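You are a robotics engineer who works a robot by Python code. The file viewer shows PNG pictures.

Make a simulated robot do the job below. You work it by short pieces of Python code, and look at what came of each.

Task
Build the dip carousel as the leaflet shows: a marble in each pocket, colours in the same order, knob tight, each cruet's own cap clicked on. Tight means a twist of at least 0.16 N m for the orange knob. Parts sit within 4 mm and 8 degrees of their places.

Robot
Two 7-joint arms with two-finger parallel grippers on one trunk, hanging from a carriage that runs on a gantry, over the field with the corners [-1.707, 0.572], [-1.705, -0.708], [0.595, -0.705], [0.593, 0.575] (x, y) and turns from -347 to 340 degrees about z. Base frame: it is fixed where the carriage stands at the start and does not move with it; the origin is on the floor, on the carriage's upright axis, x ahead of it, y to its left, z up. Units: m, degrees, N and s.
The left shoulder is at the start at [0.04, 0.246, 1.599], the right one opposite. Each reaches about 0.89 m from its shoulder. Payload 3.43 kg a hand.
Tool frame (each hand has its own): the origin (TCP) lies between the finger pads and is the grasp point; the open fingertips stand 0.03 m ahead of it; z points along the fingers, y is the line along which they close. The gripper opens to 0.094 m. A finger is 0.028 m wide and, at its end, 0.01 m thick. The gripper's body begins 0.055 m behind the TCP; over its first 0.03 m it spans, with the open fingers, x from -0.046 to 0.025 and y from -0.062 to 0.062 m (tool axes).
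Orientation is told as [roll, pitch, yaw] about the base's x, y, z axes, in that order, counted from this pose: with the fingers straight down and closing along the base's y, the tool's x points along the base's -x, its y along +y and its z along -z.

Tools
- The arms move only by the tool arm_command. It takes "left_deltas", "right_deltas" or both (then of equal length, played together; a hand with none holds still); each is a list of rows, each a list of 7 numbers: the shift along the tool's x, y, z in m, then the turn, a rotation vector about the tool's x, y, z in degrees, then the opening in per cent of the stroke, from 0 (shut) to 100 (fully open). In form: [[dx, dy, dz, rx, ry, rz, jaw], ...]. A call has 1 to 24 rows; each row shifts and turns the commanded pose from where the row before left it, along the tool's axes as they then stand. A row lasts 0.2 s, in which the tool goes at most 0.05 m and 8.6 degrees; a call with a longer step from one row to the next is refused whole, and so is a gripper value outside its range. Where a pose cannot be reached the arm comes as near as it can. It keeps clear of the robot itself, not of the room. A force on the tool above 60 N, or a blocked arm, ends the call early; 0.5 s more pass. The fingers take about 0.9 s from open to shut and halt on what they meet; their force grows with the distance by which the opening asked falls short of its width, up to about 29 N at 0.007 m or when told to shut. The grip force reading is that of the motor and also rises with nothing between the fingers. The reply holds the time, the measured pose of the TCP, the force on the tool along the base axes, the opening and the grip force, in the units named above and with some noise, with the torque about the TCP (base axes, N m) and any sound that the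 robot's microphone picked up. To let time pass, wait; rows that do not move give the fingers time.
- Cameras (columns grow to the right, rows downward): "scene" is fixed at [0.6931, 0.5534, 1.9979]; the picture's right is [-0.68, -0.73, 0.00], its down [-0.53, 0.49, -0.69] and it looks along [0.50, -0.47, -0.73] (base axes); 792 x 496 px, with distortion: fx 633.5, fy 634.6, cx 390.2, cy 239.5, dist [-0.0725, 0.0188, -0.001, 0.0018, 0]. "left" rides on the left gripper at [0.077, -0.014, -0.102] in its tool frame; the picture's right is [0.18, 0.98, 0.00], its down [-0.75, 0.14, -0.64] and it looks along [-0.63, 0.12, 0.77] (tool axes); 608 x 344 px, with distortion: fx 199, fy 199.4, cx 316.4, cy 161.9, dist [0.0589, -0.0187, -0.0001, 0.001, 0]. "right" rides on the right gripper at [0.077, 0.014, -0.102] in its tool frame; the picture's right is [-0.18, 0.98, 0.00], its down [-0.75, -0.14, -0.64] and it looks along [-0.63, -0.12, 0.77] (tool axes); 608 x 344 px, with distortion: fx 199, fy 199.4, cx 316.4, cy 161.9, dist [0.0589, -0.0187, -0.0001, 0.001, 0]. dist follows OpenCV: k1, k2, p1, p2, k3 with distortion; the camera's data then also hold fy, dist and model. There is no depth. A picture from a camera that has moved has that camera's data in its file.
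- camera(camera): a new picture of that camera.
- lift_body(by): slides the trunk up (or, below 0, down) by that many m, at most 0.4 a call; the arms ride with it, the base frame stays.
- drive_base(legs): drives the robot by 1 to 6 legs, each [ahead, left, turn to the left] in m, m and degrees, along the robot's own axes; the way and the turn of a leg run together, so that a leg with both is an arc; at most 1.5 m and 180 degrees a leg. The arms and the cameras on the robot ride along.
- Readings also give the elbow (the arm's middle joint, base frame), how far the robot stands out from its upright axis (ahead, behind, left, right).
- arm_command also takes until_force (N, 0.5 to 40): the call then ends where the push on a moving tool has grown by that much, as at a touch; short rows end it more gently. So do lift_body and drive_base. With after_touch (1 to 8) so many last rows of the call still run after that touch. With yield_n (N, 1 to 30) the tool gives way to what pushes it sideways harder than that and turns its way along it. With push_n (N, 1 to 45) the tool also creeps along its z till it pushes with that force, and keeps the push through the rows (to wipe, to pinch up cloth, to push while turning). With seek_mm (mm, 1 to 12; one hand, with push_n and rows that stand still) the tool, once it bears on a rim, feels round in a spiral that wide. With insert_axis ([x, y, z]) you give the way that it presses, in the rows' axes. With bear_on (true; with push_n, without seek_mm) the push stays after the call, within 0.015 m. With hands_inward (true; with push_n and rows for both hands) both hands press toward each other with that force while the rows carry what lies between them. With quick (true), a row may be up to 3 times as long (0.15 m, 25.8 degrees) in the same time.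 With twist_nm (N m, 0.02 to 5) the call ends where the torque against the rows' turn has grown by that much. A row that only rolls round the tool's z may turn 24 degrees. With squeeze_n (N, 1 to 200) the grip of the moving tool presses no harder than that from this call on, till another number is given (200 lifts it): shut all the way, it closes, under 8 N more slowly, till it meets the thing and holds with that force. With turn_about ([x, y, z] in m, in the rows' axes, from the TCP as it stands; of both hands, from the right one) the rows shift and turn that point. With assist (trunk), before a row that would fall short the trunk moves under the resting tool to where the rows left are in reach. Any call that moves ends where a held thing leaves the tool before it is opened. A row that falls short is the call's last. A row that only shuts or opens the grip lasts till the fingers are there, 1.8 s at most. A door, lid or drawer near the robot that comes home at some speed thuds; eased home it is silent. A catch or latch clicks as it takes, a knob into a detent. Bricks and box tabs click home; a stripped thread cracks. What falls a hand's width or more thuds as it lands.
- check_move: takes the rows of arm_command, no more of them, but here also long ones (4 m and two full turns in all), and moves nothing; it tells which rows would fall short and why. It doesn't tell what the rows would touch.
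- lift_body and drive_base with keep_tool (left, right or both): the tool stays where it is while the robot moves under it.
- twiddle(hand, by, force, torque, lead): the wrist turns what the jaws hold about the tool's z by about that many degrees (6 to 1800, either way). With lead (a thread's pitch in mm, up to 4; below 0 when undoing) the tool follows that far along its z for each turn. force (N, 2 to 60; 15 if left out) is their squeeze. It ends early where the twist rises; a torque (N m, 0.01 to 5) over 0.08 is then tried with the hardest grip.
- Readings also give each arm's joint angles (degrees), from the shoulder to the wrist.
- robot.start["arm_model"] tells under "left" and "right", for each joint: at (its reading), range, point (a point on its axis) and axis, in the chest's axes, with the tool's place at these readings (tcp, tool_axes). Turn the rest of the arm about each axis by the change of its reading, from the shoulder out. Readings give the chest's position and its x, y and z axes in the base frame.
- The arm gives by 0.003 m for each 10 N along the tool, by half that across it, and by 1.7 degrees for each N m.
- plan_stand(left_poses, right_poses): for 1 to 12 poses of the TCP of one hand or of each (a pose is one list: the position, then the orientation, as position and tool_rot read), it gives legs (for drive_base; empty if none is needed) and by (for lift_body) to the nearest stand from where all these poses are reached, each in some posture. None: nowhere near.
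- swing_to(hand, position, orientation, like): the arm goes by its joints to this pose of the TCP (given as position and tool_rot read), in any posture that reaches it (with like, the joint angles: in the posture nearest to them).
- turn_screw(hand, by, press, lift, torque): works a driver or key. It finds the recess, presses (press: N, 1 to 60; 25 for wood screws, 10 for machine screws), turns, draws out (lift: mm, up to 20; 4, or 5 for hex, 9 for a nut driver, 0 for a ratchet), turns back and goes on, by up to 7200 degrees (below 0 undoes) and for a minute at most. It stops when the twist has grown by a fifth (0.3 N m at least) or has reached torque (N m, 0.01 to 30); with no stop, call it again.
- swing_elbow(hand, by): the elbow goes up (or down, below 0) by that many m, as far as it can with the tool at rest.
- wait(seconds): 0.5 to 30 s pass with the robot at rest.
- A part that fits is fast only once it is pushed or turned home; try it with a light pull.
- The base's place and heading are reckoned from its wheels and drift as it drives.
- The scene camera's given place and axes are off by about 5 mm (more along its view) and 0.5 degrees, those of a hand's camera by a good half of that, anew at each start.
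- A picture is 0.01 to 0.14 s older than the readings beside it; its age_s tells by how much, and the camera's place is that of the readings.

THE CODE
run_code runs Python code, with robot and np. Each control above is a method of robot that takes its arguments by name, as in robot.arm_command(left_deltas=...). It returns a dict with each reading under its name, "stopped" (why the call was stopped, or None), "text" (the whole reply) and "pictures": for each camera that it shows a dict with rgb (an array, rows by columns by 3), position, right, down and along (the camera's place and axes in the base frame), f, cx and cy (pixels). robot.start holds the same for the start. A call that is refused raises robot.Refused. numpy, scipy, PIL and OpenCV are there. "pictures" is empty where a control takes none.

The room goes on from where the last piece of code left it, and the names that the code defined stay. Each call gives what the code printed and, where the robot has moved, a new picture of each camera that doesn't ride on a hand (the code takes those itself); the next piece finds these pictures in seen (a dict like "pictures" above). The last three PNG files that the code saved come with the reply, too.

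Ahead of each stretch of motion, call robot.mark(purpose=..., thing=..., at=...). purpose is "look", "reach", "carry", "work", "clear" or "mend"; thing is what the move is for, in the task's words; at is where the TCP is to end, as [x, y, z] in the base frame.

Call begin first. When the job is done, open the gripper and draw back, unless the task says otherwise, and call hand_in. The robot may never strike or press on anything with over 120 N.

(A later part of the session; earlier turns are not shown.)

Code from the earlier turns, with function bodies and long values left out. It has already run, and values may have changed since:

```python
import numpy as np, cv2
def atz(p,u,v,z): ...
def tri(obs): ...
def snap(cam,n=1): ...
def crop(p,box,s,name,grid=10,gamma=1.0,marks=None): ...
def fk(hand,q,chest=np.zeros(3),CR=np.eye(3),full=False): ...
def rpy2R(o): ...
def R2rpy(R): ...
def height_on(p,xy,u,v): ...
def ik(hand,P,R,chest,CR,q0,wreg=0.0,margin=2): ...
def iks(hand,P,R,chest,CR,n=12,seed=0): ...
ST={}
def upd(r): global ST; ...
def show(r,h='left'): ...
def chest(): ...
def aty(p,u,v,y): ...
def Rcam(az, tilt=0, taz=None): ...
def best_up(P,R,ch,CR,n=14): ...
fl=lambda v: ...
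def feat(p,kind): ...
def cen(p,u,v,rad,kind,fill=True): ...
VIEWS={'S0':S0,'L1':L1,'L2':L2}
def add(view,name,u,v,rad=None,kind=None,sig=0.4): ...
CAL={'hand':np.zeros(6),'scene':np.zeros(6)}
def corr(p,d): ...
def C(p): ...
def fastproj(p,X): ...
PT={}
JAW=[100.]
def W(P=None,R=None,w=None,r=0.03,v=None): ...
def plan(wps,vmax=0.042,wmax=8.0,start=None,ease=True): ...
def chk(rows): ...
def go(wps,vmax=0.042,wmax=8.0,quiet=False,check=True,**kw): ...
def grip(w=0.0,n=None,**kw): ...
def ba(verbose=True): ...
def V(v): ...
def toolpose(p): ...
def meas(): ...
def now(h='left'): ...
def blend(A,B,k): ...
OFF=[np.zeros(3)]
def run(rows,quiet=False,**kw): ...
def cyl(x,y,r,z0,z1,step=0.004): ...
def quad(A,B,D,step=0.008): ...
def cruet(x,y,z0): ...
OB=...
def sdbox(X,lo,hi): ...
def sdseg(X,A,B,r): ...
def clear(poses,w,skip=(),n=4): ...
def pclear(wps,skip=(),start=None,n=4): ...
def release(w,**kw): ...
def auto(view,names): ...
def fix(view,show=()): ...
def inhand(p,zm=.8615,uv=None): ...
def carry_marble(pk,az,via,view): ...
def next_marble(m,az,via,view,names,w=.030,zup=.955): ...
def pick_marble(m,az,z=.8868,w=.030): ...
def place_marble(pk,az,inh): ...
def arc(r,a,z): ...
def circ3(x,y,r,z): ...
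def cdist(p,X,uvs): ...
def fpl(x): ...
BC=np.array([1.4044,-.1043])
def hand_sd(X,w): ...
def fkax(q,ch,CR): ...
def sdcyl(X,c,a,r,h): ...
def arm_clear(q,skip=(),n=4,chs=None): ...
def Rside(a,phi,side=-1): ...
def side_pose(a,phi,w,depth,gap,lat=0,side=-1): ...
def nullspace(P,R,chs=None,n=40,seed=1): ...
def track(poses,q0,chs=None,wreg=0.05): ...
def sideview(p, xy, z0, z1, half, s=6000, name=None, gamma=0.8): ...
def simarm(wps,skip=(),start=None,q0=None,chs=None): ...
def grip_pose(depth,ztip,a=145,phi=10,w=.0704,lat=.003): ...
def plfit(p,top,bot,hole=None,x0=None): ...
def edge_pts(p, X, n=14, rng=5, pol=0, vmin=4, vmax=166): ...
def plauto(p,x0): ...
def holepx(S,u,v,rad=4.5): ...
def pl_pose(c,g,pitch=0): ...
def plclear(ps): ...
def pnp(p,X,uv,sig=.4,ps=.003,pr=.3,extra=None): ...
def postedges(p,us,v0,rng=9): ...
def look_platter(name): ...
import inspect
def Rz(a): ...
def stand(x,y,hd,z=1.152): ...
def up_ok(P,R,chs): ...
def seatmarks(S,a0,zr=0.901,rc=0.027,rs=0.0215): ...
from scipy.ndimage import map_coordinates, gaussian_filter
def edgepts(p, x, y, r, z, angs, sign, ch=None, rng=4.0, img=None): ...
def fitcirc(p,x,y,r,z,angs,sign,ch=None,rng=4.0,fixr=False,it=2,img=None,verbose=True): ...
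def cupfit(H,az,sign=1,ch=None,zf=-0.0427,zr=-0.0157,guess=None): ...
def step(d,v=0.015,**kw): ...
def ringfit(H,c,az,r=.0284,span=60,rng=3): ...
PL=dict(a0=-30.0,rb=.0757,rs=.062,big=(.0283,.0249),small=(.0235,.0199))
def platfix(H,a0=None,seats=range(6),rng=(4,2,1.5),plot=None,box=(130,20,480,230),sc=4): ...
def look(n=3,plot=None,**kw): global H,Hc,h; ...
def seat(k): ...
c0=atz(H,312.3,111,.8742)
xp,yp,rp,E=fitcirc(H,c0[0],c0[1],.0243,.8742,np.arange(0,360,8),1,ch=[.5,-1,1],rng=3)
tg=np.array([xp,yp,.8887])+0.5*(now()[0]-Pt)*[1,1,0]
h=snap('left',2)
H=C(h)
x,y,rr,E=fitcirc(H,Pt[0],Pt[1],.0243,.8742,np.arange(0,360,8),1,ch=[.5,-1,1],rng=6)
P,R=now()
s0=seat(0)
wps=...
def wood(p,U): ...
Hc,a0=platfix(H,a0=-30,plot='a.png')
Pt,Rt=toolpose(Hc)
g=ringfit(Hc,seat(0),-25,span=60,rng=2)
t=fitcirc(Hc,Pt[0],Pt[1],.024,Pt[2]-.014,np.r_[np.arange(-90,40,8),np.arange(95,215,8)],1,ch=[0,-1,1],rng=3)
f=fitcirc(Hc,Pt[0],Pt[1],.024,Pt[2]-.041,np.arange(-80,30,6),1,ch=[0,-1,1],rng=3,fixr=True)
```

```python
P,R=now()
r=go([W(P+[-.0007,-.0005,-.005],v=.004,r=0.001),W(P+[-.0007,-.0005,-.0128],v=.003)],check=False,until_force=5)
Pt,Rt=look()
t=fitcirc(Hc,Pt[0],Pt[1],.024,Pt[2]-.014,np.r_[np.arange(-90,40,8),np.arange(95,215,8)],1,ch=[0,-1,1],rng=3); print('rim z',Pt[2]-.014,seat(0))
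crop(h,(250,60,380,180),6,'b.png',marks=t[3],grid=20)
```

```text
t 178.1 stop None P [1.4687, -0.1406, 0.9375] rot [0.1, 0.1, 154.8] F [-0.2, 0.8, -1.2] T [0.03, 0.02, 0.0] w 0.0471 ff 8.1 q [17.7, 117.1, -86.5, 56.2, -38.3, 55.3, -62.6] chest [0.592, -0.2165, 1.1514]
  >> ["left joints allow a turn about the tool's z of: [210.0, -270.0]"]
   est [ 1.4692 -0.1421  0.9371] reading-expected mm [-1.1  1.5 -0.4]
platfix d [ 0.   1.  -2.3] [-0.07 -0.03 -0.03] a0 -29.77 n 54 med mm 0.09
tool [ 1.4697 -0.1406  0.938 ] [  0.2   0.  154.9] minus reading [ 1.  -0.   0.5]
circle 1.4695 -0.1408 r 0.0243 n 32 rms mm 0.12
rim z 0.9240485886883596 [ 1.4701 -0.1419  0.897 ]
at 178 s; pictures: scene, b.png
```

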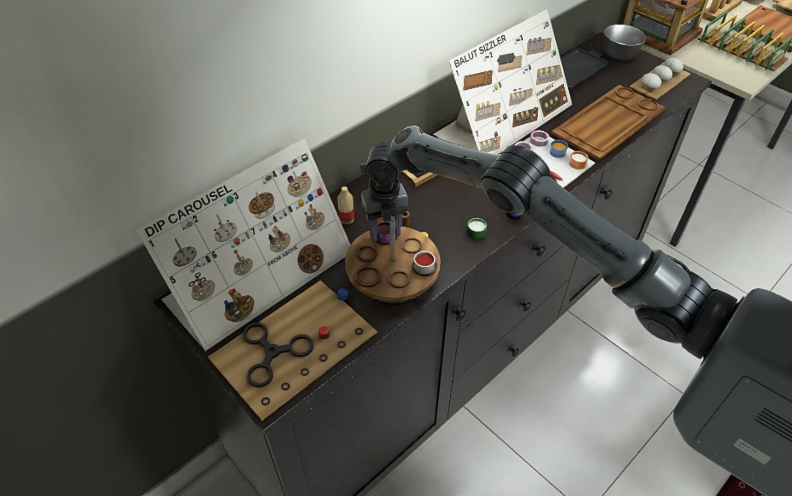

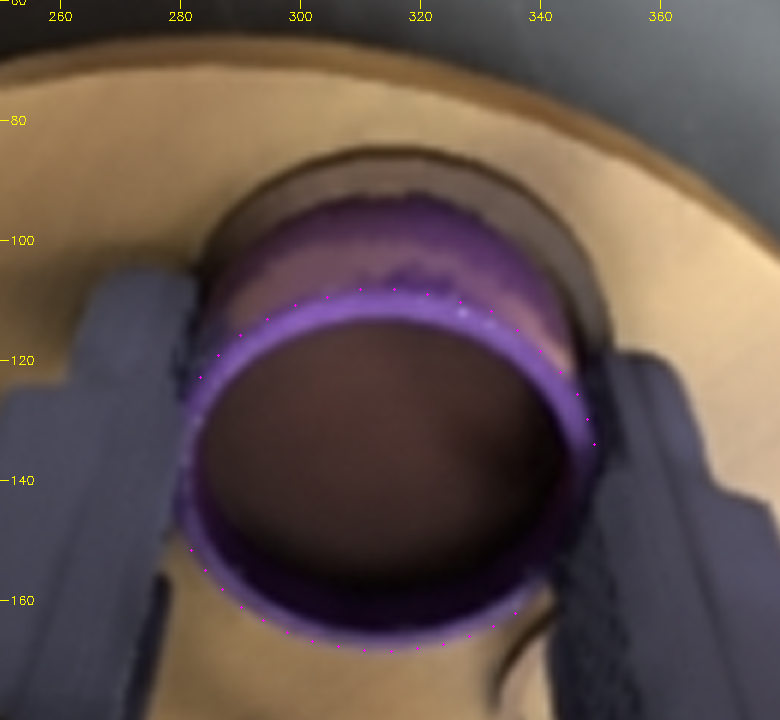

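```python
OFF[0]=np.array([0.0003,0.0,-0.0004])
OB['purple']=cyl(*seat(0)[:2],.024,.897,.925)
P,R=now()
wps=[W(P+[0,0,.042],w=.066,r=.02),W((1.455,-0.23,0.99),Rcam(5),r=.05),W((1.368,-0.34,0.975),Rcam(55),r=.03),W((1.362,-0.35,0.94),Rcam(62),.068)]
JAW0=JAW[0]; JAW[0]=.064/.00094
pc=pclear(wps+[W((1.362,-0.35,0.8885))],skip=('purple','green','platter')); print(pc); simarm(wps)
rows,_=plan(wps+[W((1.362,-0.35,0.8885))]); t=chk(rows); print(t); JAW[0]=JAW0
assert pc[0][0]>.012 and 'every row' in t
robot.mark(purpose='clear',thing='purple cup',at=fl(P+[0,0,.042]))
r=release(.064,quiet=True)
robot.mark(purpose='reach',thing='green cup',at=[1.362,-0.35,0.889])
r=go(wps)
h=snap('left',3); VIEWS['L34']=h; H=C(h); Pt,Rt=toolpose(H); print(Pt)
xg,yg,rr,E=fitcirc(H,1.3615,-.350,.0243,.8742,np.arange(0,360,8),1,ch=[-1,2,-1],rng=5)
crop(h,(130,0,500,240),4,'a.png',marks=E,grid=20)
```

```text
[(0.023, 'post', 'body', 0), (0.0431, 'base', 'tip', 0), (0.0433, 'brown', 'tip', 0), (0.0545, 'cr_blue', 'body', 31)]
arm (0.0728, 'post', 'j6', 0) max err 0.0 end q [ 28. 116. -52.  82. -71.  25.  35.]
every row is in reach
t 182.2 stop None P [1.3602, -0.35, 0.9421] rot [0.1, -0.3, -118.4] F [0.1, -0.2, -0.6] T [-0.01, -0.01, -0.01] w 0.0702 ff 0.1 q [27.5, 116.3, -52.8, 82.7, -70.3, 26.0, 35.4] chest [0.5921, -0.2166, 1.1511]
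  >> ["left joints allow a turn about the tool's z of: [290.0, -140.0]"]
   est [ 1.3616 -0.35    0.9405] reading-expected mm [-1.5 -0.   1.7]
[ 1.3616 -0.3491  0.9404]
circle 1.3589 -0.3497 r 0.0243 n 43 rms mm 0.17
at 182 s; pictures: scene, a.png
```

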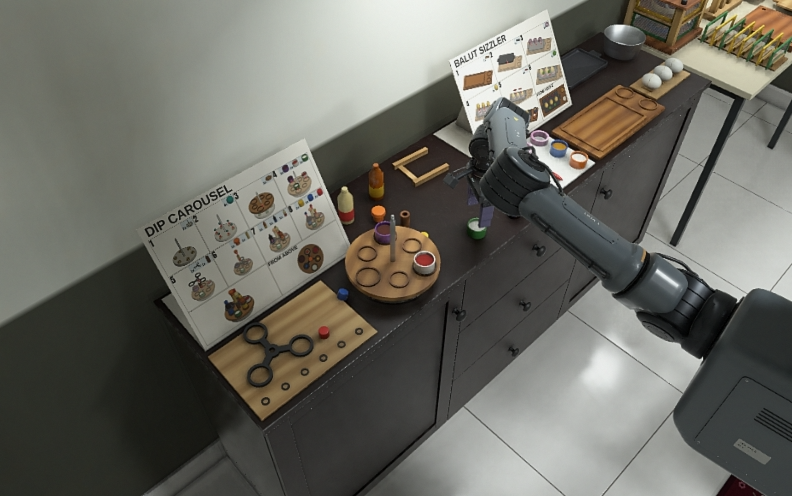

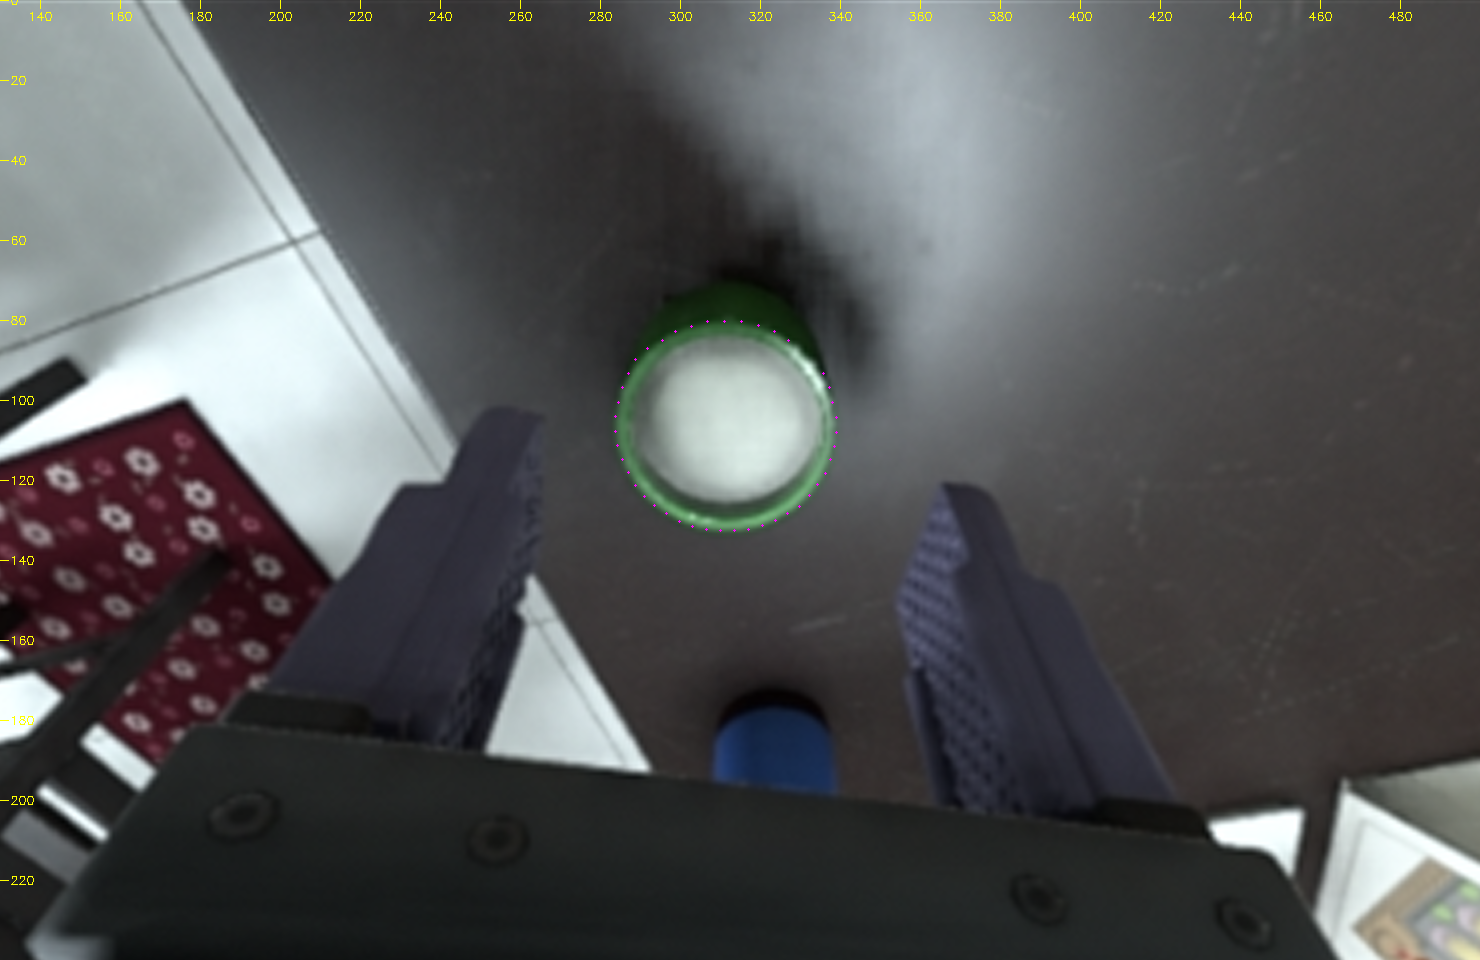

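```python
tg=now()[0]+(np.array([xg,yg,.8887])-Pt)
r=go([W(tg,Rcam(62),v=0.028)])
h=snap('left',2); H=C(h); Pt,Rt=toolpose(H); print(Pt)
x,y,rr,E=fitcirc(H,Pt[0],Pt[1],.0243,.8742,np.arange(0,360,8),1,ch=[-1,2,-1],rng=6)
off=Rt.T@(np.array([x,y,.8742])-Pt); print('cup in tool',(off*1000).round(1))
assert np.abs(off[:2]).max()<.004
r=grip(0,10,quiet=True); print(ST['left_gripper_width'],ST['left_finger_force'],meas()[0])
P,R=now(); s2=seat(2)
wps=[W(P+[-.003,.004,.055],r=.03),W((1.318,-0.21,0.995),Rcam(80),r=.05),W((1.315,-0.075,0.995),Rcam(85),r=.05),W((1.35,-0.028,0.99),Rcam(85),r=.03),W((s2[0],s2[1],.98),Rcam(80),r=.018),W((s2[0],s2[1],.9505),v=.016)]
print(pclear(wps,skip=('green',))); simarm(wps,skip=('green',)); rows,_=plan(wps,vmax=.036); print(len(rows),chk(rows))
```

```text
t 183.2 stop None P [1.3591, -0.3514, 0.8885] rot [0.0, -0.2, -118.1] F [-0.1, 0.1, 0.1] T [0.0, -0.01, -0.01] w 0.0701 ff 0.0 q [29.4, 112.6, -59.1, 83.4, -64.4, 22.7, 38.0] chest [0.592, -0.2164, 1.1511]
  >> ["left joints allow a turn about the tool's z of: [280.0, -140.0]"]
   est [ 1.3591 -0.3508  0.8886] reading-expected mm [ 0.5 -0.9 -0.7]
[ 1.3589 -0.3508  0.8878]
circle 1.3589 -0.3506 r 0.0243 n 45 rms mm 0.2
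cup in tool [ 0.3 -0.1 13.6]
0.0469 8.5 [ 1.3594 -0.3514  0.8879]
[(0.017, 'post', 'body', 32), (0.0175, 'platter', 'tip', 39), (0.0374, 'white', 'tip', 19), (0.0495, 'base', 'tip', 39)]
arm (0.0824, 'post', 'j6', 20) max err 0.0 end q [ 46. 129. -97.  64. -60.  42.  18.]
15 every row is in reach
at 185 s; pictures: scene
```

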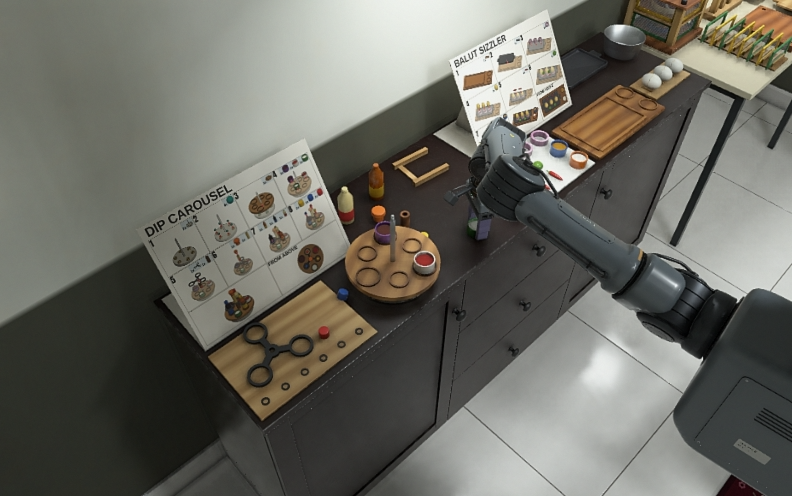

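```python
wps=[W(P+[-.003,.004,.055],r=.03),W((1.316,-0.21,0.995),Rcam(80),r=.05),W((1.310,-0.07,0.995),Rcam(85),r=.05),W((1.345,-0.016,0.99),Rcam(85),r=.03),W((s2[0],s2[1]+.002,.98),Rcam(82),r=.018),W((s2[0],s2[1],.9505),v=.016)]
print(pclear(wps,skip=('green',)))
robot.mark(purpose='carry',thing='green cup',at=[s2[0],s2[1],.938])
r=go(wps,vmax=.036)
Pt,Rt=look(plot='a.png')
t=fitcirc(Hc,Pt[0],Pt[1],.0243,Pt[2]-.0136,np.r_[np.arange(17,147,8),np.arange(200,322,8)],1,ch=[-1,2,-1],rng=3)
g=ringfit(Hc,seat(2),82,span=55,rng=2); print('seat',seat(2),'ring-cup mm',(np.array(g[:2])-t[:2])*1000)
crop(h,(250,60,380,180),6,'b.png',marks=np.vstack([t[3],g[3]]),grid=20)
```

```text
[(0.0175, 'platter', 'tip', 40), (0.0231, 'post', 'body', 40), (0.0375, 'white', 'tip', 19), (0.0495, 'base', 'tip', 40)]
t 188.9 stop None P [1.404, -0.0275, 0.9533] rot [-0.3, -0.1, -98.0] F [-0.2, -0.8, -0.4] T [0.02, 0.0, -0.04] w 0.0469 ff 8.5 q [45.6, 129.2, -97.3, 63.4, -60.7, 42.8, 19.6] chest [0.592, -0.2166, 1.1511]
  >> ["left joints allow a turn about the tool's z of: [290.0, -160.0]"]
   est [ 1.4042 -0.0283  0.9512] reading-expected mm [0.2 1.1 2.4]
platfix d [-0.1  1.5  0.2] [-0.03  0.04  0.03] a0 -26.95 n 24 med mm 0.08
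tool [ 1.405  -0.0277  0.9514] [ -0.2  -0.1 -97.8] minus reading [ 1.  -0.2 -1.9]
circle 1.4049 -0.0265 r 0.0246 n 30 rms mm 0.34
circle 1.4 -0.0304 r 0.0284 n 18 rms mm 0.6
seat [ 1.4004 -0.0287  0.897 ] ring-cup mm [-4.9286 -3.8086]
at 189 s; pictures: scene, a.png, b.png
```

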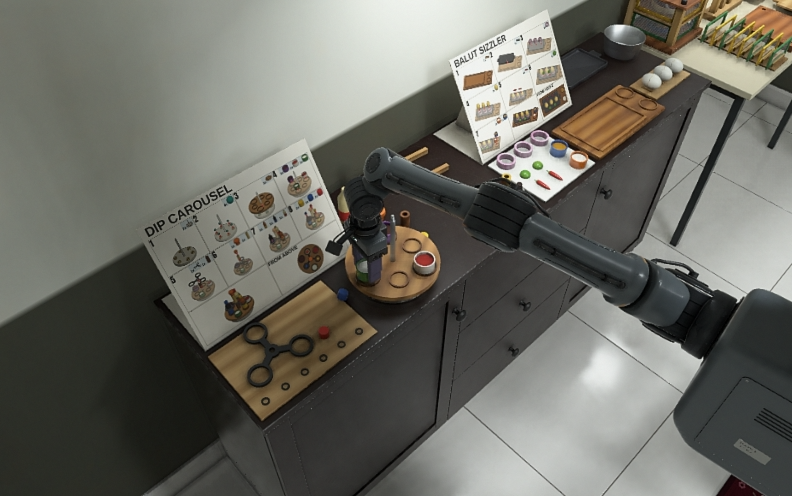

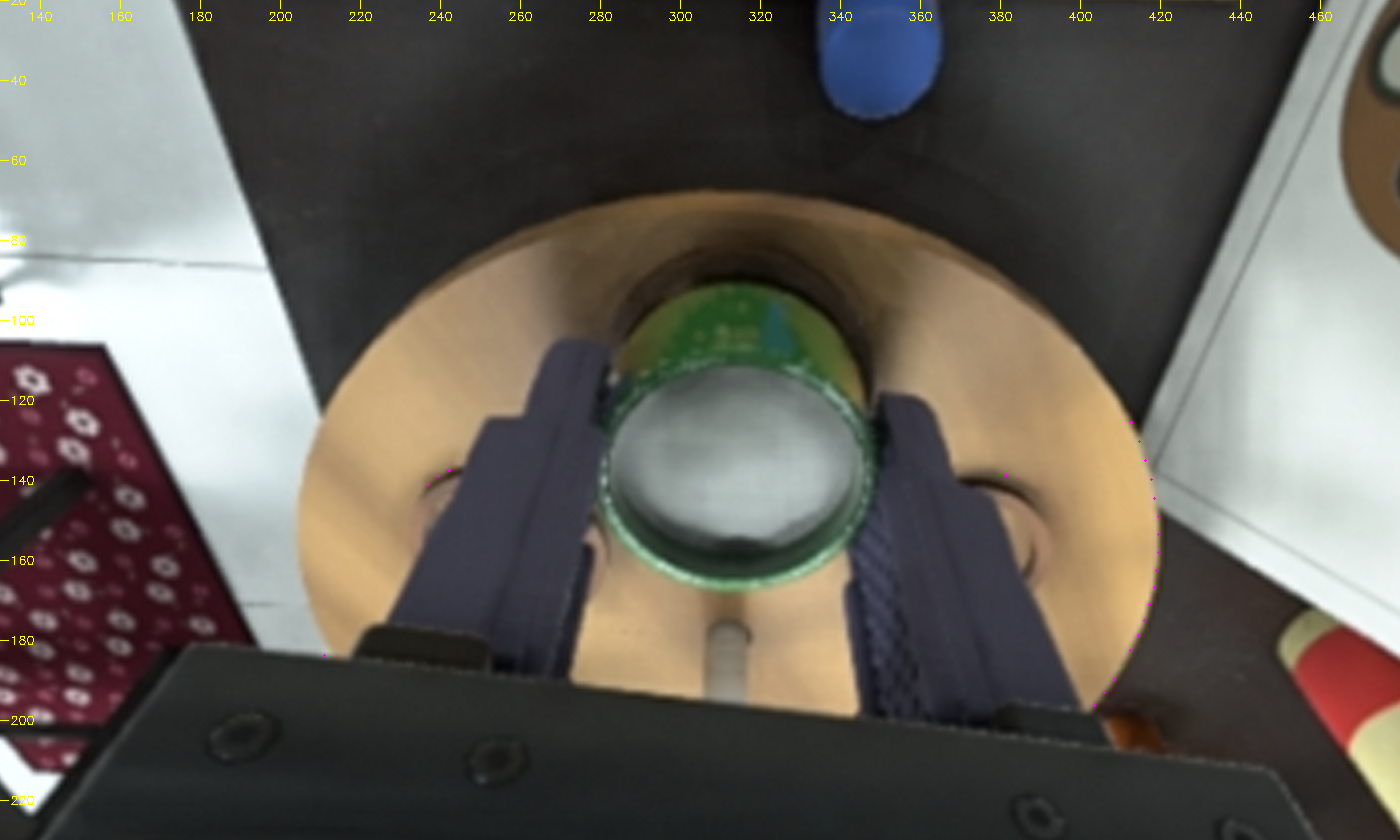

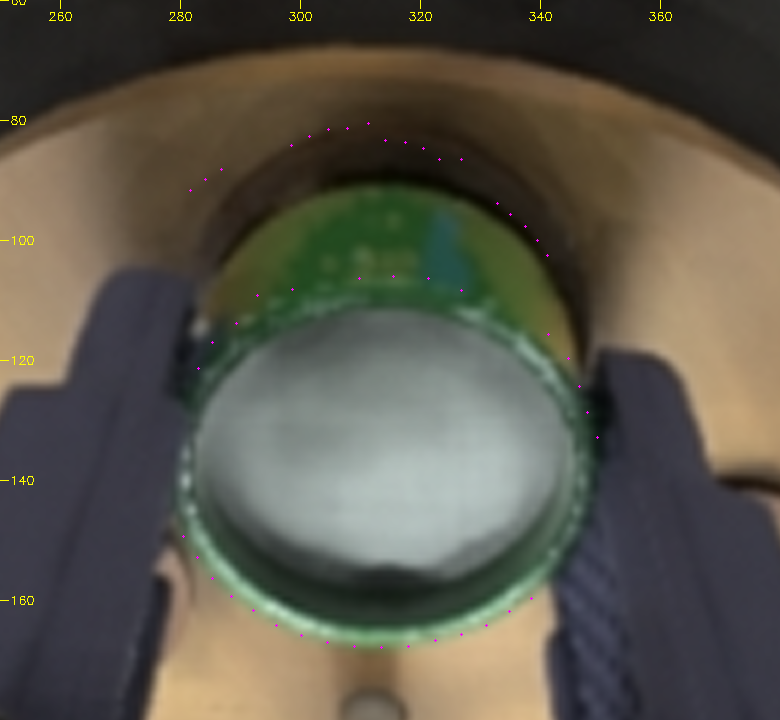

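```python
h=snap('left',10); H=C(h)
src=inspect.getsource(platfix).replace("img=a[...,0])","img=(a[...,0]-a[...,2]) if kind=='rim' else 100*np.log(a[...,0]+5))").replace("E[0,2]>8","E[0,2]>6")
exec(src)
Hc,a0=platfix(H,a0=-29.8,rng=(2.5,1.5,1.5)); Pt,Rt=toolpose(Hc); print(Pt)
PL['a0']=-29.8
lg=100*np.log(h['rgb'][...,0].astype(float)+5)
g=fitcirc(Hc,*seat(2)[:2],.0284,.897,np.arange(27,138,5),-1,rng=2,fixr=True,img=lg)
f=fitcirc(Hc,Pt[0],Pt[1],.024,Pt[2]-.0408,np.arange(27,138,5),1,ch=[0,1,0],rng=3,fixr=True)
print('ring-foot',(np.array(g[:2])-f[:2])*1000)
mk=np.vstack([fastproj(Hc,circ3(*seat(k)[:2],.0283 if k%2==0 else .0235,.897)[::20]) for k in range(6)])
crop(h,(220,60,410,200),7,'b.png',marks=np.vstack([mk,f[3]]),grid=20,gamma=.5)
sA=snap('scene',6)
crop(sA,(335,205,450,310),8,'a.png',marks=np.vstack([fastproj(corr(sA,CAL['scene']),circ3(*seat(k)[:2],.024 if k%2==0 else .0235,.9242 if k%2==0 else .897)[::30]) for k in (0,3,4,5)]))
```

```text
platfix d [-1.2  1.1 -1.9] [0.02 0.06 0.03] a0 -29.65 n 40 med mm 0.1
[ 1.4038 -0.0262  0.9528]
circle 1.4037 -0.0283 r 0.0284 n 18 rms mm 0.33
circle 1.4037 -0.0257 r 0.024 n 23 rms mm 0.09
ring-foot [-0.0019 -2.56  ]
at 189 s; pictures: b.png, a.png
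```

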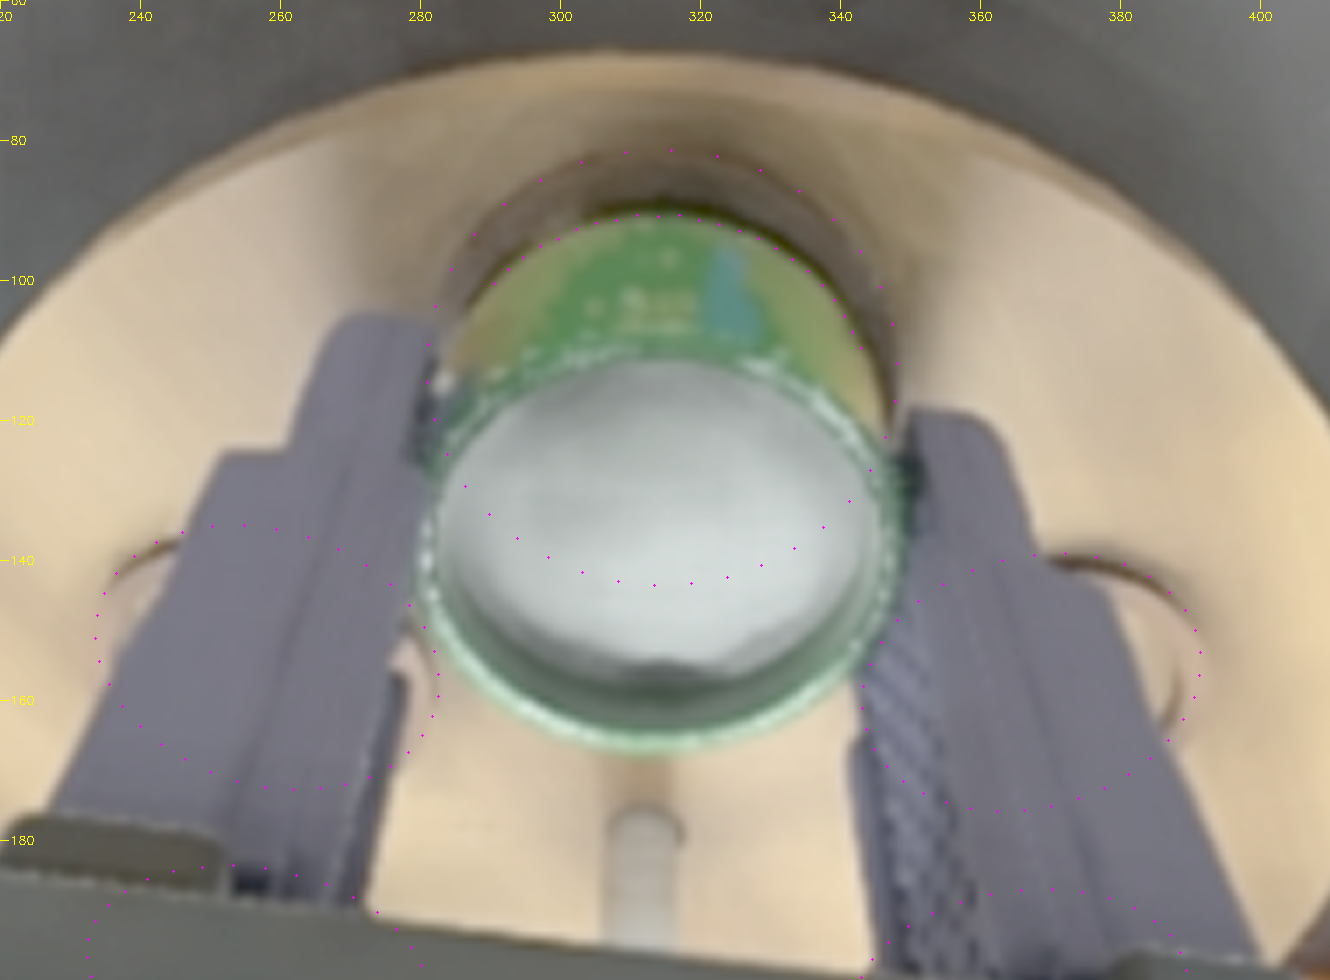

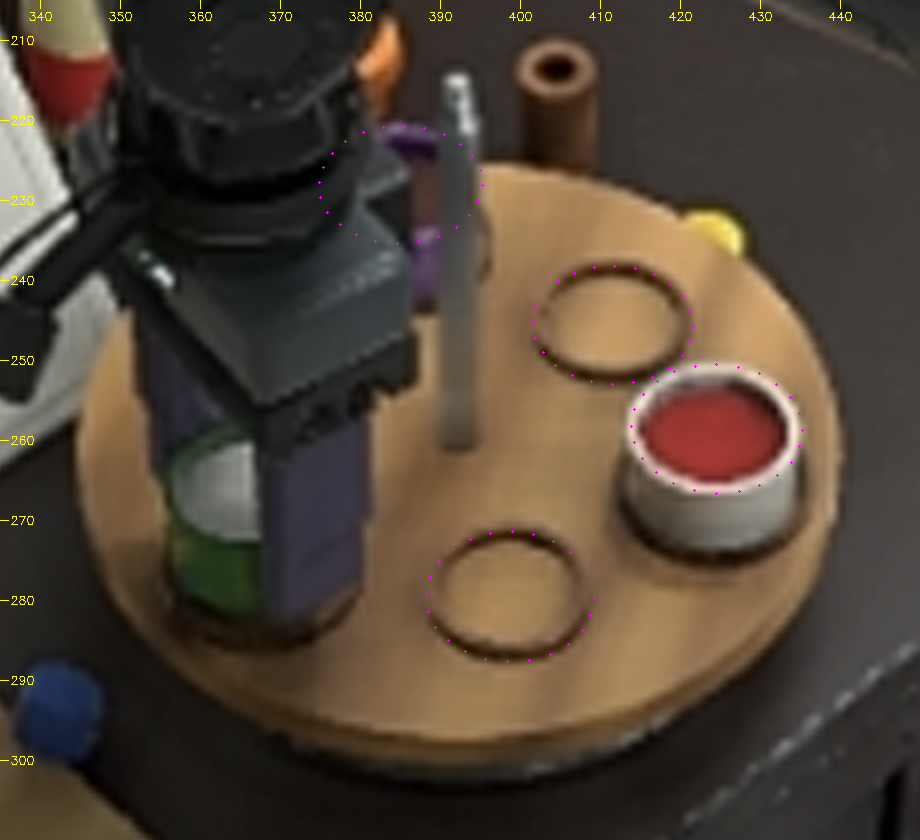

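```python
P,R=now()
r=go([W(P+[0,-.003,-.007],v=.004,r=0.001),W(P+[0,-.003,-.0163],v=.003)],check=False,until_force=5)
h=snap('left',5); H=C(h); Hc,a0=platfix(H,a0=-29.8,rng=(2.5,1.5,1.5)); Pt,Rt=toolpose(Hc); print(Pt,'foot z',Pt[2]-.0408,seat(2))
crop(h,(250,60,380,180),6,'b.png',grid=20,gamma=.55)
```

```text
t 191.0 stop stopped in row 6 (left hand): the force on the tool changed by as much as was asked; the commanded pose now lies on the row's line, as far along as the tool got P [1.4036, -0.0307, 0.9378] rot [-0.2, 0.0, -98.0] F [0.2, -0.2, 0.6] T [0.0, -0.02, 0.0] w 0.0469 ff 8.6 q [47.3, 128.5, -98.4, 63.7, -59.8, 41.2, 20.6] chest [0.5922, -0.2165, 1.1511]
  >> ["left joints allow a turn about the tool's z of: [290.0, -160.0]", "stopped in row 6 (left hand): the force on the tool changed by as much as was asked; the commanded pose now lies on the row's line, as far along as the tool got"]
   est [ 1.4039 -0.0307  0.9374] reading-expected mm [-0.3  0.6  2.5]
platfix d [ 0.6  0.7 -1.4] [ 0.03 -0.01  0.  ] a0 -30.42 n 37 med mm 0.09
[ 1.4049 -0.0293  0.9385] foot z 0.8976813259578205 [ 1.4041 -0.0286  0.897 ]
at 191 s; pictures: scene, b.png
```

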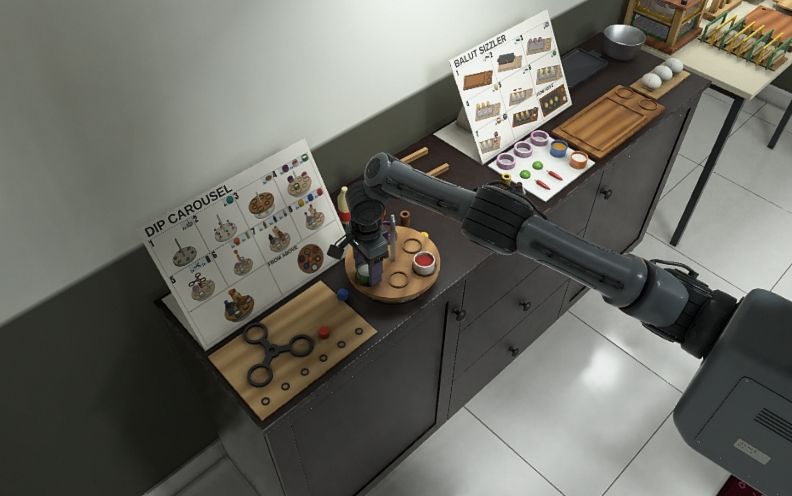

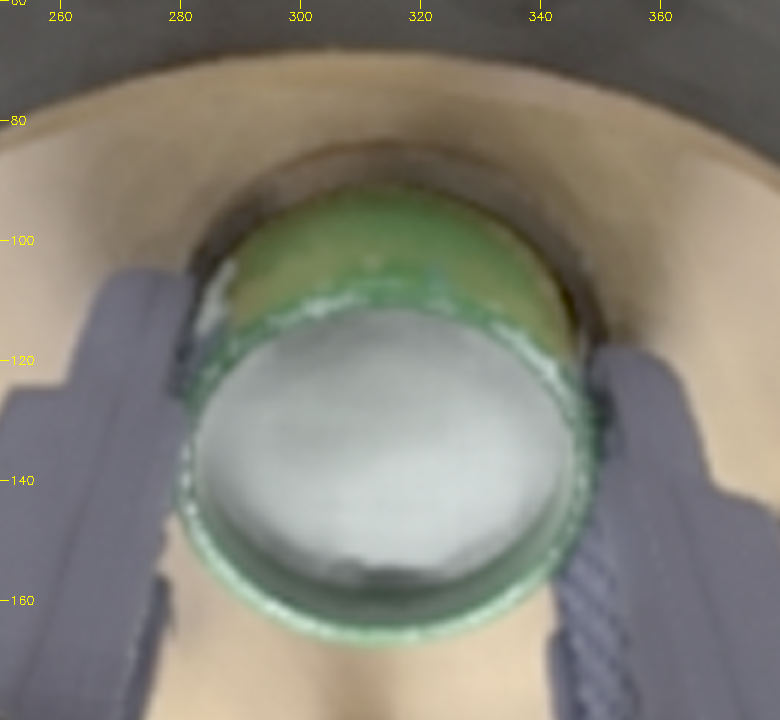

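```python
OB['green']=cyl(*seat(2)[:2],.024,.897,.925)
print(OB['brown'].mean(0),OB['post'].max(0),OB['cr_blue'].mean(0))
for tilt in(30,35,40):
    Rs=Rcam(20,tilt,-160)
    g1=np.array([1.4953,-.2296,.884]); g2=np.array([BC[0],BC[1],.934])
    print(tilt,clear([(g1-.018*Rs[:,2],Rs)],.046,skip=('brown',)),clear([(g2-.018*Rs[:,2]+[0,0,z],Rs) for z in(0,.02,.05,.1)],.024,skip=('brown',),n=2))
    X=(OB['post']-(g2-.018*Rs[:,2]))@Rs; print('   ',{k:round(float(v.min()),4) for k,v in hand_sd(X,.024).items()})
Rs=Rcam(20,35,-160); Pg=g1-.018*Rs[:,2]
P,R=now()
wps=[W(P+[0,.002,.06],w=.064,r=.03),W((1.425,-.04,1.095),Rcam(60,12,-160),.055,r=.04),W((1.465,-.17,1.07),Rcam(30,28,-160),.05,r=.05),W(Pg+[0,0,.10],Rs,.046,r=.03),W(Pg+[0,0,.055],v=.03)]
JAW0=JAW[0]; JAW[0]=.064/.00094
pc=pclear(wps,skip=('green','platter')); print(pc); tr=simarm(wps+[W(Pg)])
rows,_=plan(wps+[W(Pg)]); t=chk(rows); print(len(rows),t); JAW[0]=JAW0
tr=simarm([W(Pg+[0,0,.10]),W(g2-.018*Rs[:,2]+[0,0,.17]),W(g2-.018*Rs[:,2])],start=(Pg,Rs),q0=tr[-1][0])
```

```text
[ 1.4953 -0.2296  0.8738] [ 1.4102 -0.0986  1.039 ] [ 1.336  -0.4679  0.8989]
30 [(0.0003, 'platter', 'finger', 0), (0.0262, 'base', 'finger', 0), (0.028, 'purple', 'finger', 0), (0.0354, 'yelcap', 'finger', 0)] [(0.0049, 'post', 'body', 1), (0.0139, 'platter', 'tip', 0)]
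    {'tip': 0.0063, 'finger': 0.0063, 'carrier': 0.0092, 'body': 0.0049, 'flange': 0.0454, 'cam': 0.0266}
35 [(0.0003, 'platter', 'finger', 0), (0.0255, 'base', 'finger', 0), (0.028, 'purple', 'finger', 0), (0.0346, 'yelcap', 'finger', 0)] [(0.0063, 'post', 'tip', 3), (0.0135, 'platter', 'tip', 0)]
    {'tip': 0.0063, 'finger': 0.0063, 'carrier': 0.0152, 'body': 0.0115, 'flange': 0.0521, 'cam': 0.0266}
40 [(-0.0004, 'platter', 'finger', 0), (0.025, 'base', 'finger', 0), (0.0281, 'purple', 'finger', 0), (0.0335, 'yelcap', 'finger', 0)] [(0.0063, 'post', 'tip', 3), (0.0133, 'platter', 'tip', 0)]
    {'tip': 0.0063, 'finger': 0.0063, 'carrier': 0.0211, 'body': 0.0182, 'flange': 0.0598, 'cam': 0.0278}
[(0.0181, 'post', 'tip', 19), (0.025, 'brown', 'tip', 33), (0.0331, 'purple', 'tip', 33), (0.0434, 'base', 'tip', 0)]
arm (0.0832, 'post', 'j6', 0) max err 0.0 end q [ 16. 119. -72.  84. -38.  -2.   1.]
15 every row is in reach
arm (0.093, 'post', 'j6', 18) max err 0.0 end q [ 70. 142. -88. 104. -63. -20. -24.]
at 191 s; pictures: scene
```

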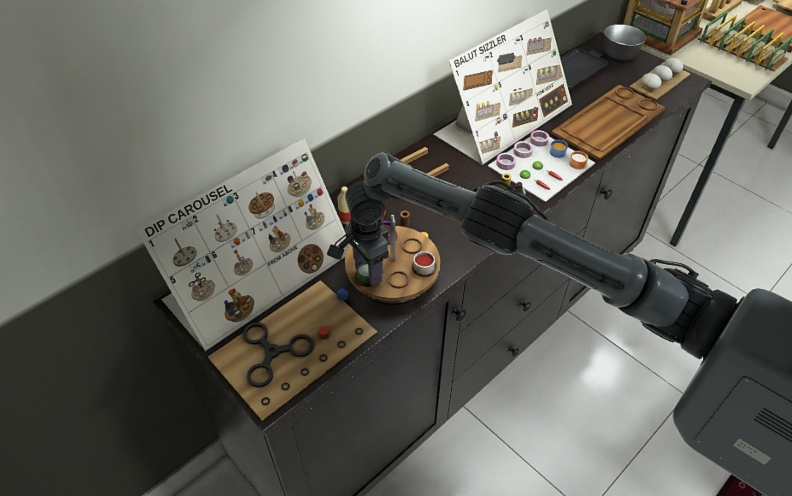

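```python
for az in(20,35,50,65):
    Rs=Rcam(az,35,az+180); 
    for w in(.038,.042):
        print(az,w,clear([(g1-.018*Rs[:,2]+[0,0,z],Rs) for z in(0,.02,.04)],w,skip=('brown',),n=3))
    ns=nullspace(g1-.018*Rs[:,2],Rs,n=14); print([q.round(0).tolist() for q in ns if q[0]<100 and q[1]>95][:4])
```

```text
20 0.038 [(0.0043, 'platter', 'finger', 0), (0.0291, 'base', 'finger', 0), (0.032, 'purple', 'finger', 0)]
20 0.042 [(0.0023, 'platter', 'finger', 0), (0.0273, 'base', 'finger', 0), (0.03, 'purple', 'finger', 0)]
[[79.0, 115.0, -91.0, 78.0, -66.0, -25.0, -25.0], [12.0, 120.0, -71.0, 84.0, -36.0, -1.0, 3.0], [-20.0, 127.0, -69.0, 86.0, -13.0, 6.0, 22.0], [-60.0, 136.0, -75.0, 86.0, 25.0, 4.0, 53.0]]
35 0.038 [(0.0093, 'platter', 'finger', 0), (0.0289, 'yelcap', 'finger', 0), (0.0313, 'purple', 'finger', 0)]
35 0.042 [(0.0073, 'platter', 'finger', 0), (0.0289, 'yelcap', 'finger', 0), (0.0295, 'purple', 'finger', 1)]
[[76.0, 108.0, -88.0, 69.0, -75.0, -27.0, -10.0], [20.0, 112.0, -65.0, 75.0, -57.0, -4.0, 7.0], [-17.0, 123.0, -60.0, 80.0, -32.0, 11.0, 28.0], [-64.0, 137.0, -72.0, 81.0, 21.0, 14.0, 69.0]]
50 0.038 [(0.0085, 'platter', 'finger', 0), (0.0227, 'yelcap', 'finger', 0), (0.0264, 'knob', 'tip', 0)]
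50 0.042 [(0.0068, 'platter', 'finger', 0), (0.0222, 'yelcap', 'finger', 0), (0.0262, 'knob', 'tip', 0)]
[[61.0, 99.0, -76.0, 56.0, -82.0, -23.0, 3.0], [33.0, 102.0, -59.0, 59.0, -77.0, -13.0, 7.0], [-17.0, 115.0, -48.0, 68.0, -53.0, 14.0, 29.0], [-64.0, 135.0, -69.0, 75.0, 15.0, 27.0, 80.0]]
65 0.038 [(0.0087, 'platter', 'tip', 1), (0.0199, 'yelcap', 'finger', 0), (0.021, 'knob', 'tip', 0)]
65 0.042 [(0.0069, 'platter', 'tip', 1), (0.019, 'yelcap', 'finger', 0), (0.0201, 'knob', 'tip', 0)]
[[-33.0, 99.0, -1.0, 40.0, -82.0, -3.0, 14.0], [-33.0, 104.0, -16.0, 45.0, -75.0, 10.0, 21.0], [-34.0, 108.0, -23.0, 49.0, -70.0, 17.0, 27.0], [-64.0, 132.0, -64.0, 66.0, 10.0, 42.0, 90.0]]
at 191 s; pictures: none, as the robot has not moved
```

```python
Rs=Rcam(32,35,212); Pg=g1-.018*Rs[:,2]
P,R=now()
wps=[W(P+[0,.003,.065],w=.064,r=.03),W((1.425,-.035,1.10),Rcam(62,12,-150),.052,r=.035),W((1.468,-.17,1.085),Rcam(40,28,-148),.044,r=.05),W(Pg+[0,0,.11],Rs,.038,r=.03),W(Pg+[0,0,.05],v=.026)]
JAW0=JAW[0]; JAW[0]=.064/.00094
pc=pclear(wps,skip=('green','platter')); print(pc); tr=simarm(wps+[W(Pg)])
rows,_=plan(wps+[W(Pg)]); t=chk(rows); print(len(rows),t); JAW[0]=JAW0
assert pc[0][0]>.015 and 'every row' in t
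robot.mark(purpose='clear',thing='green cup',at=fl(P+[0,0,.065]))
r=release(.064,quiet=True)
robot.mark(purpose='reach',thing='brown spacer',at=fl(Pg))
r=go(wps)
h=snap('left',4); VIEWS['L35']=h; H=C(h); Pt,Rt=toolpose(H); print(Pt)
crop(h,(130,20,500,240),4,'a.png',marks=fastproj(H,np.vstack([circ3(1.4953,-.2296,.012,.897)[::30],circ3(*BC[:2],.11,.897)[::10]])),grid=20)
```

```text
[(0.0188, 'brown', 'tip', 35), (0.0213, 'post', 'body', 0), (0.0345, 'purple', 'tip', 35), (0.0434, 'base', 'tip', 0)]
arm (0.0829, 'post', 'j6', 0) max err 0.0 end q [  6. 117. -63.  79. -46.   2.  12.]
15 every row is in reach
t 194.9 stop None P [1.4886, -0.235, 0.9476] rot [0.0, 35.4, -148.2] F [0.4, 0.3, 0.6] T [-0.02, 0.03, -0.01] w 0.0379 ff 0.2 q [7.5, 122.0, -62.5, 80.3, -48.6, 4.7, 10.6] chest [0.5921, -0.2165, 1.1511]
  >> ["left joints allow a turn about the tool's z of: [240.0, -180.0]"]
   est [ 1.4873 -0.235   0.9483] reading-expected mm [ 2.4  0.1 -1.5]
[ 1.4878 -0.2343  0.9451]
at 195 s; pictures: scene, a.png
```

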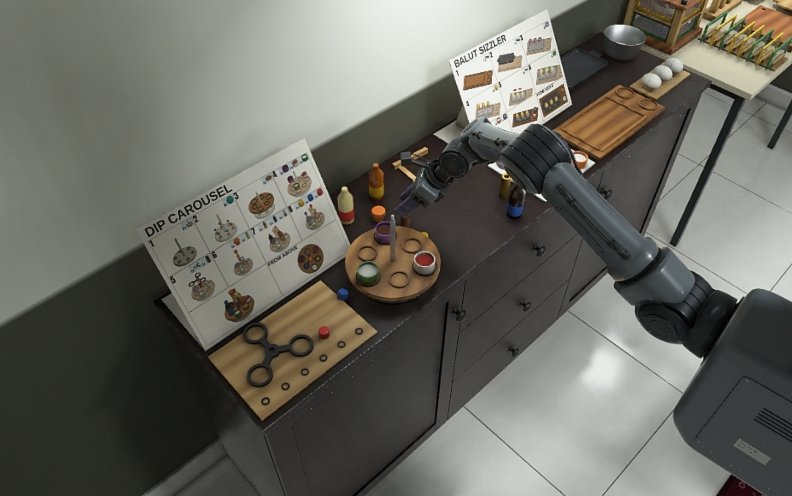

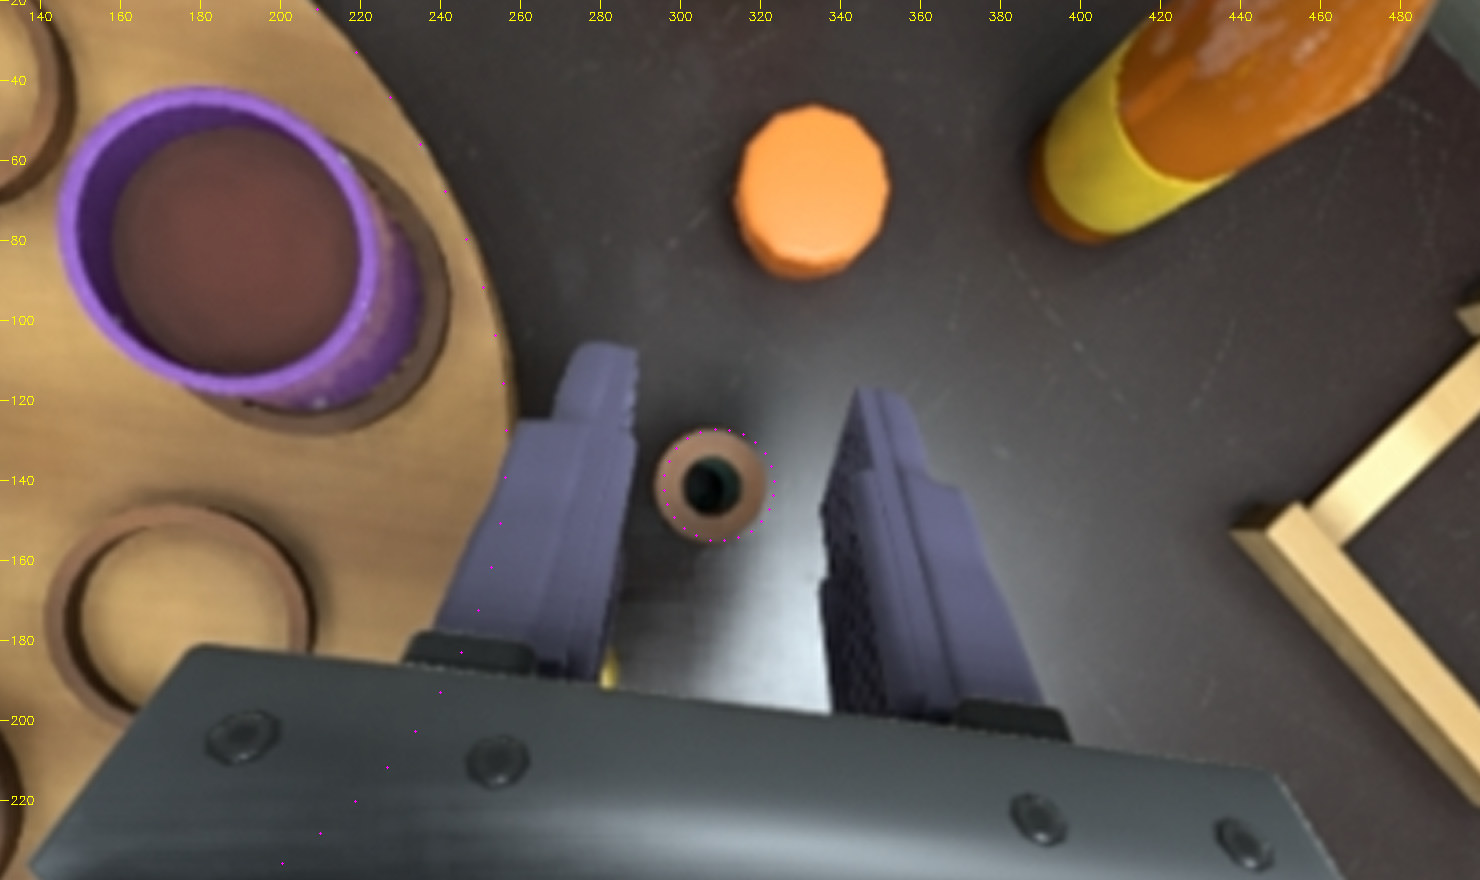

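```python
Hc,a0=platfix(H,a0=-29.8,rng=(4,2,1.5),seats=(1,5)); Pt,Rt=toolpose(Hc); print(Pt,meas()[0],now()[0])
c0=atz(Hc,307.5,141.3,.897)
xs,ys,rs_,E=fitcirc(Hc,c0[0],c0[1],.012,.897,np.arange(0,360,10),1,ch=[1,0,-1],rng=3)
xi,yi,ri,E2=fitcirc(Hc,xs,ys,.0065,.897,np.arange(0,360,10),-1,ch=[1,0,0],rng=2)
c0=atz(Hc,333,66,.875)
xk,yk,rk,E3=fitcirc(Hc,c0[0],c0[1],.018,.875,np.arange(-110,130,5),1,ch=[1,0,-1],rng=3)
crop(h,(280,35,380,165),8,'a.png',marks=np.vstack([E,E2,E3]),grid=20)
PT['knob']=np.array([xk,yk,.875])
g1=np.array([xs,ys,.884]); Pg=g1-.018*Rs[:,2]
tg=Pg+0.5*(now()[0]-Pt); print(Pg,tg)
r=go([W(tg,Rs,v=.026)])
h=snap('left',3); H=C(h); Hc,a0=platfix(H,a0=-29.8,rng=(4,2,1.5),seats=(1,5)); Pt,Rt=toolpose(Hc); print(Pt)
x,y,rr,E=fitcirc(Hc,xs,ys,.0065,.897,np.arange(0,360,10),-1,ch=[1,0,0],rng=5)
print('top in tool',(Rt.T@(np.array([x,y,.897])-Pt)*1000).round(1))
crop(h,(200,60,420,220),4,'b.png',marks=E,grid=20)
```

```text
platfix d [ 0.8  0.7 -0.9] [-0.03  0.17  0.01] a0 -29.9 n 70 med mm 0.09
[ 1.4877 -0.2349  0.9461] [ 1.4886 -0.235   0.9476] [ 1.4873 -0.235   0.9483]
circle 1.4937 -0.2288 r 0.012 n 36 rms mm 0.13
circle 1.4938 -0.229 r 0.0064 n 36 rms mm 0.06
circle 1.564 -0.2035 r 0.0178 n 48 rms mm 0.15
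[ 1.4849 -0.2343  0.8987] [ 1.4847 -0.2344  0.8999]
t 195.9 stop None P [1.4857, -0.234, 0.8989] rot [-0.2, 35.0, -148.2] F [0.1, -0.2, -0.4] T [0.01, 0.03, 0.0] w 0.0379 ff 0.0 q [7.2, 117.1, -64.0, 79.2, -46.3, 1.6, 11.9] chest [0.5922, -0.2165, 1.1511]
  >> ["left joints allow a turn about the tool's z of: [240.0, -180.0]"]
   est [ 1.4851 -0.2343  0.8995] reading-expected mm [ 1.3  0.4 -1.4]
platfix d [ 0.3  0.6 -0.9] [0.11 0.07 0.02] a0 -29.94 n 46 med mm 0.11
[ 1.4863 -0.2336  0.899 ]
circle 1.494 -0.2287 r 0.0064 n 36 rms mm 0.05
top in tool [ 6.4 -0.   6.8]
at 196 s; pictures: scene, a.png, b.png
```

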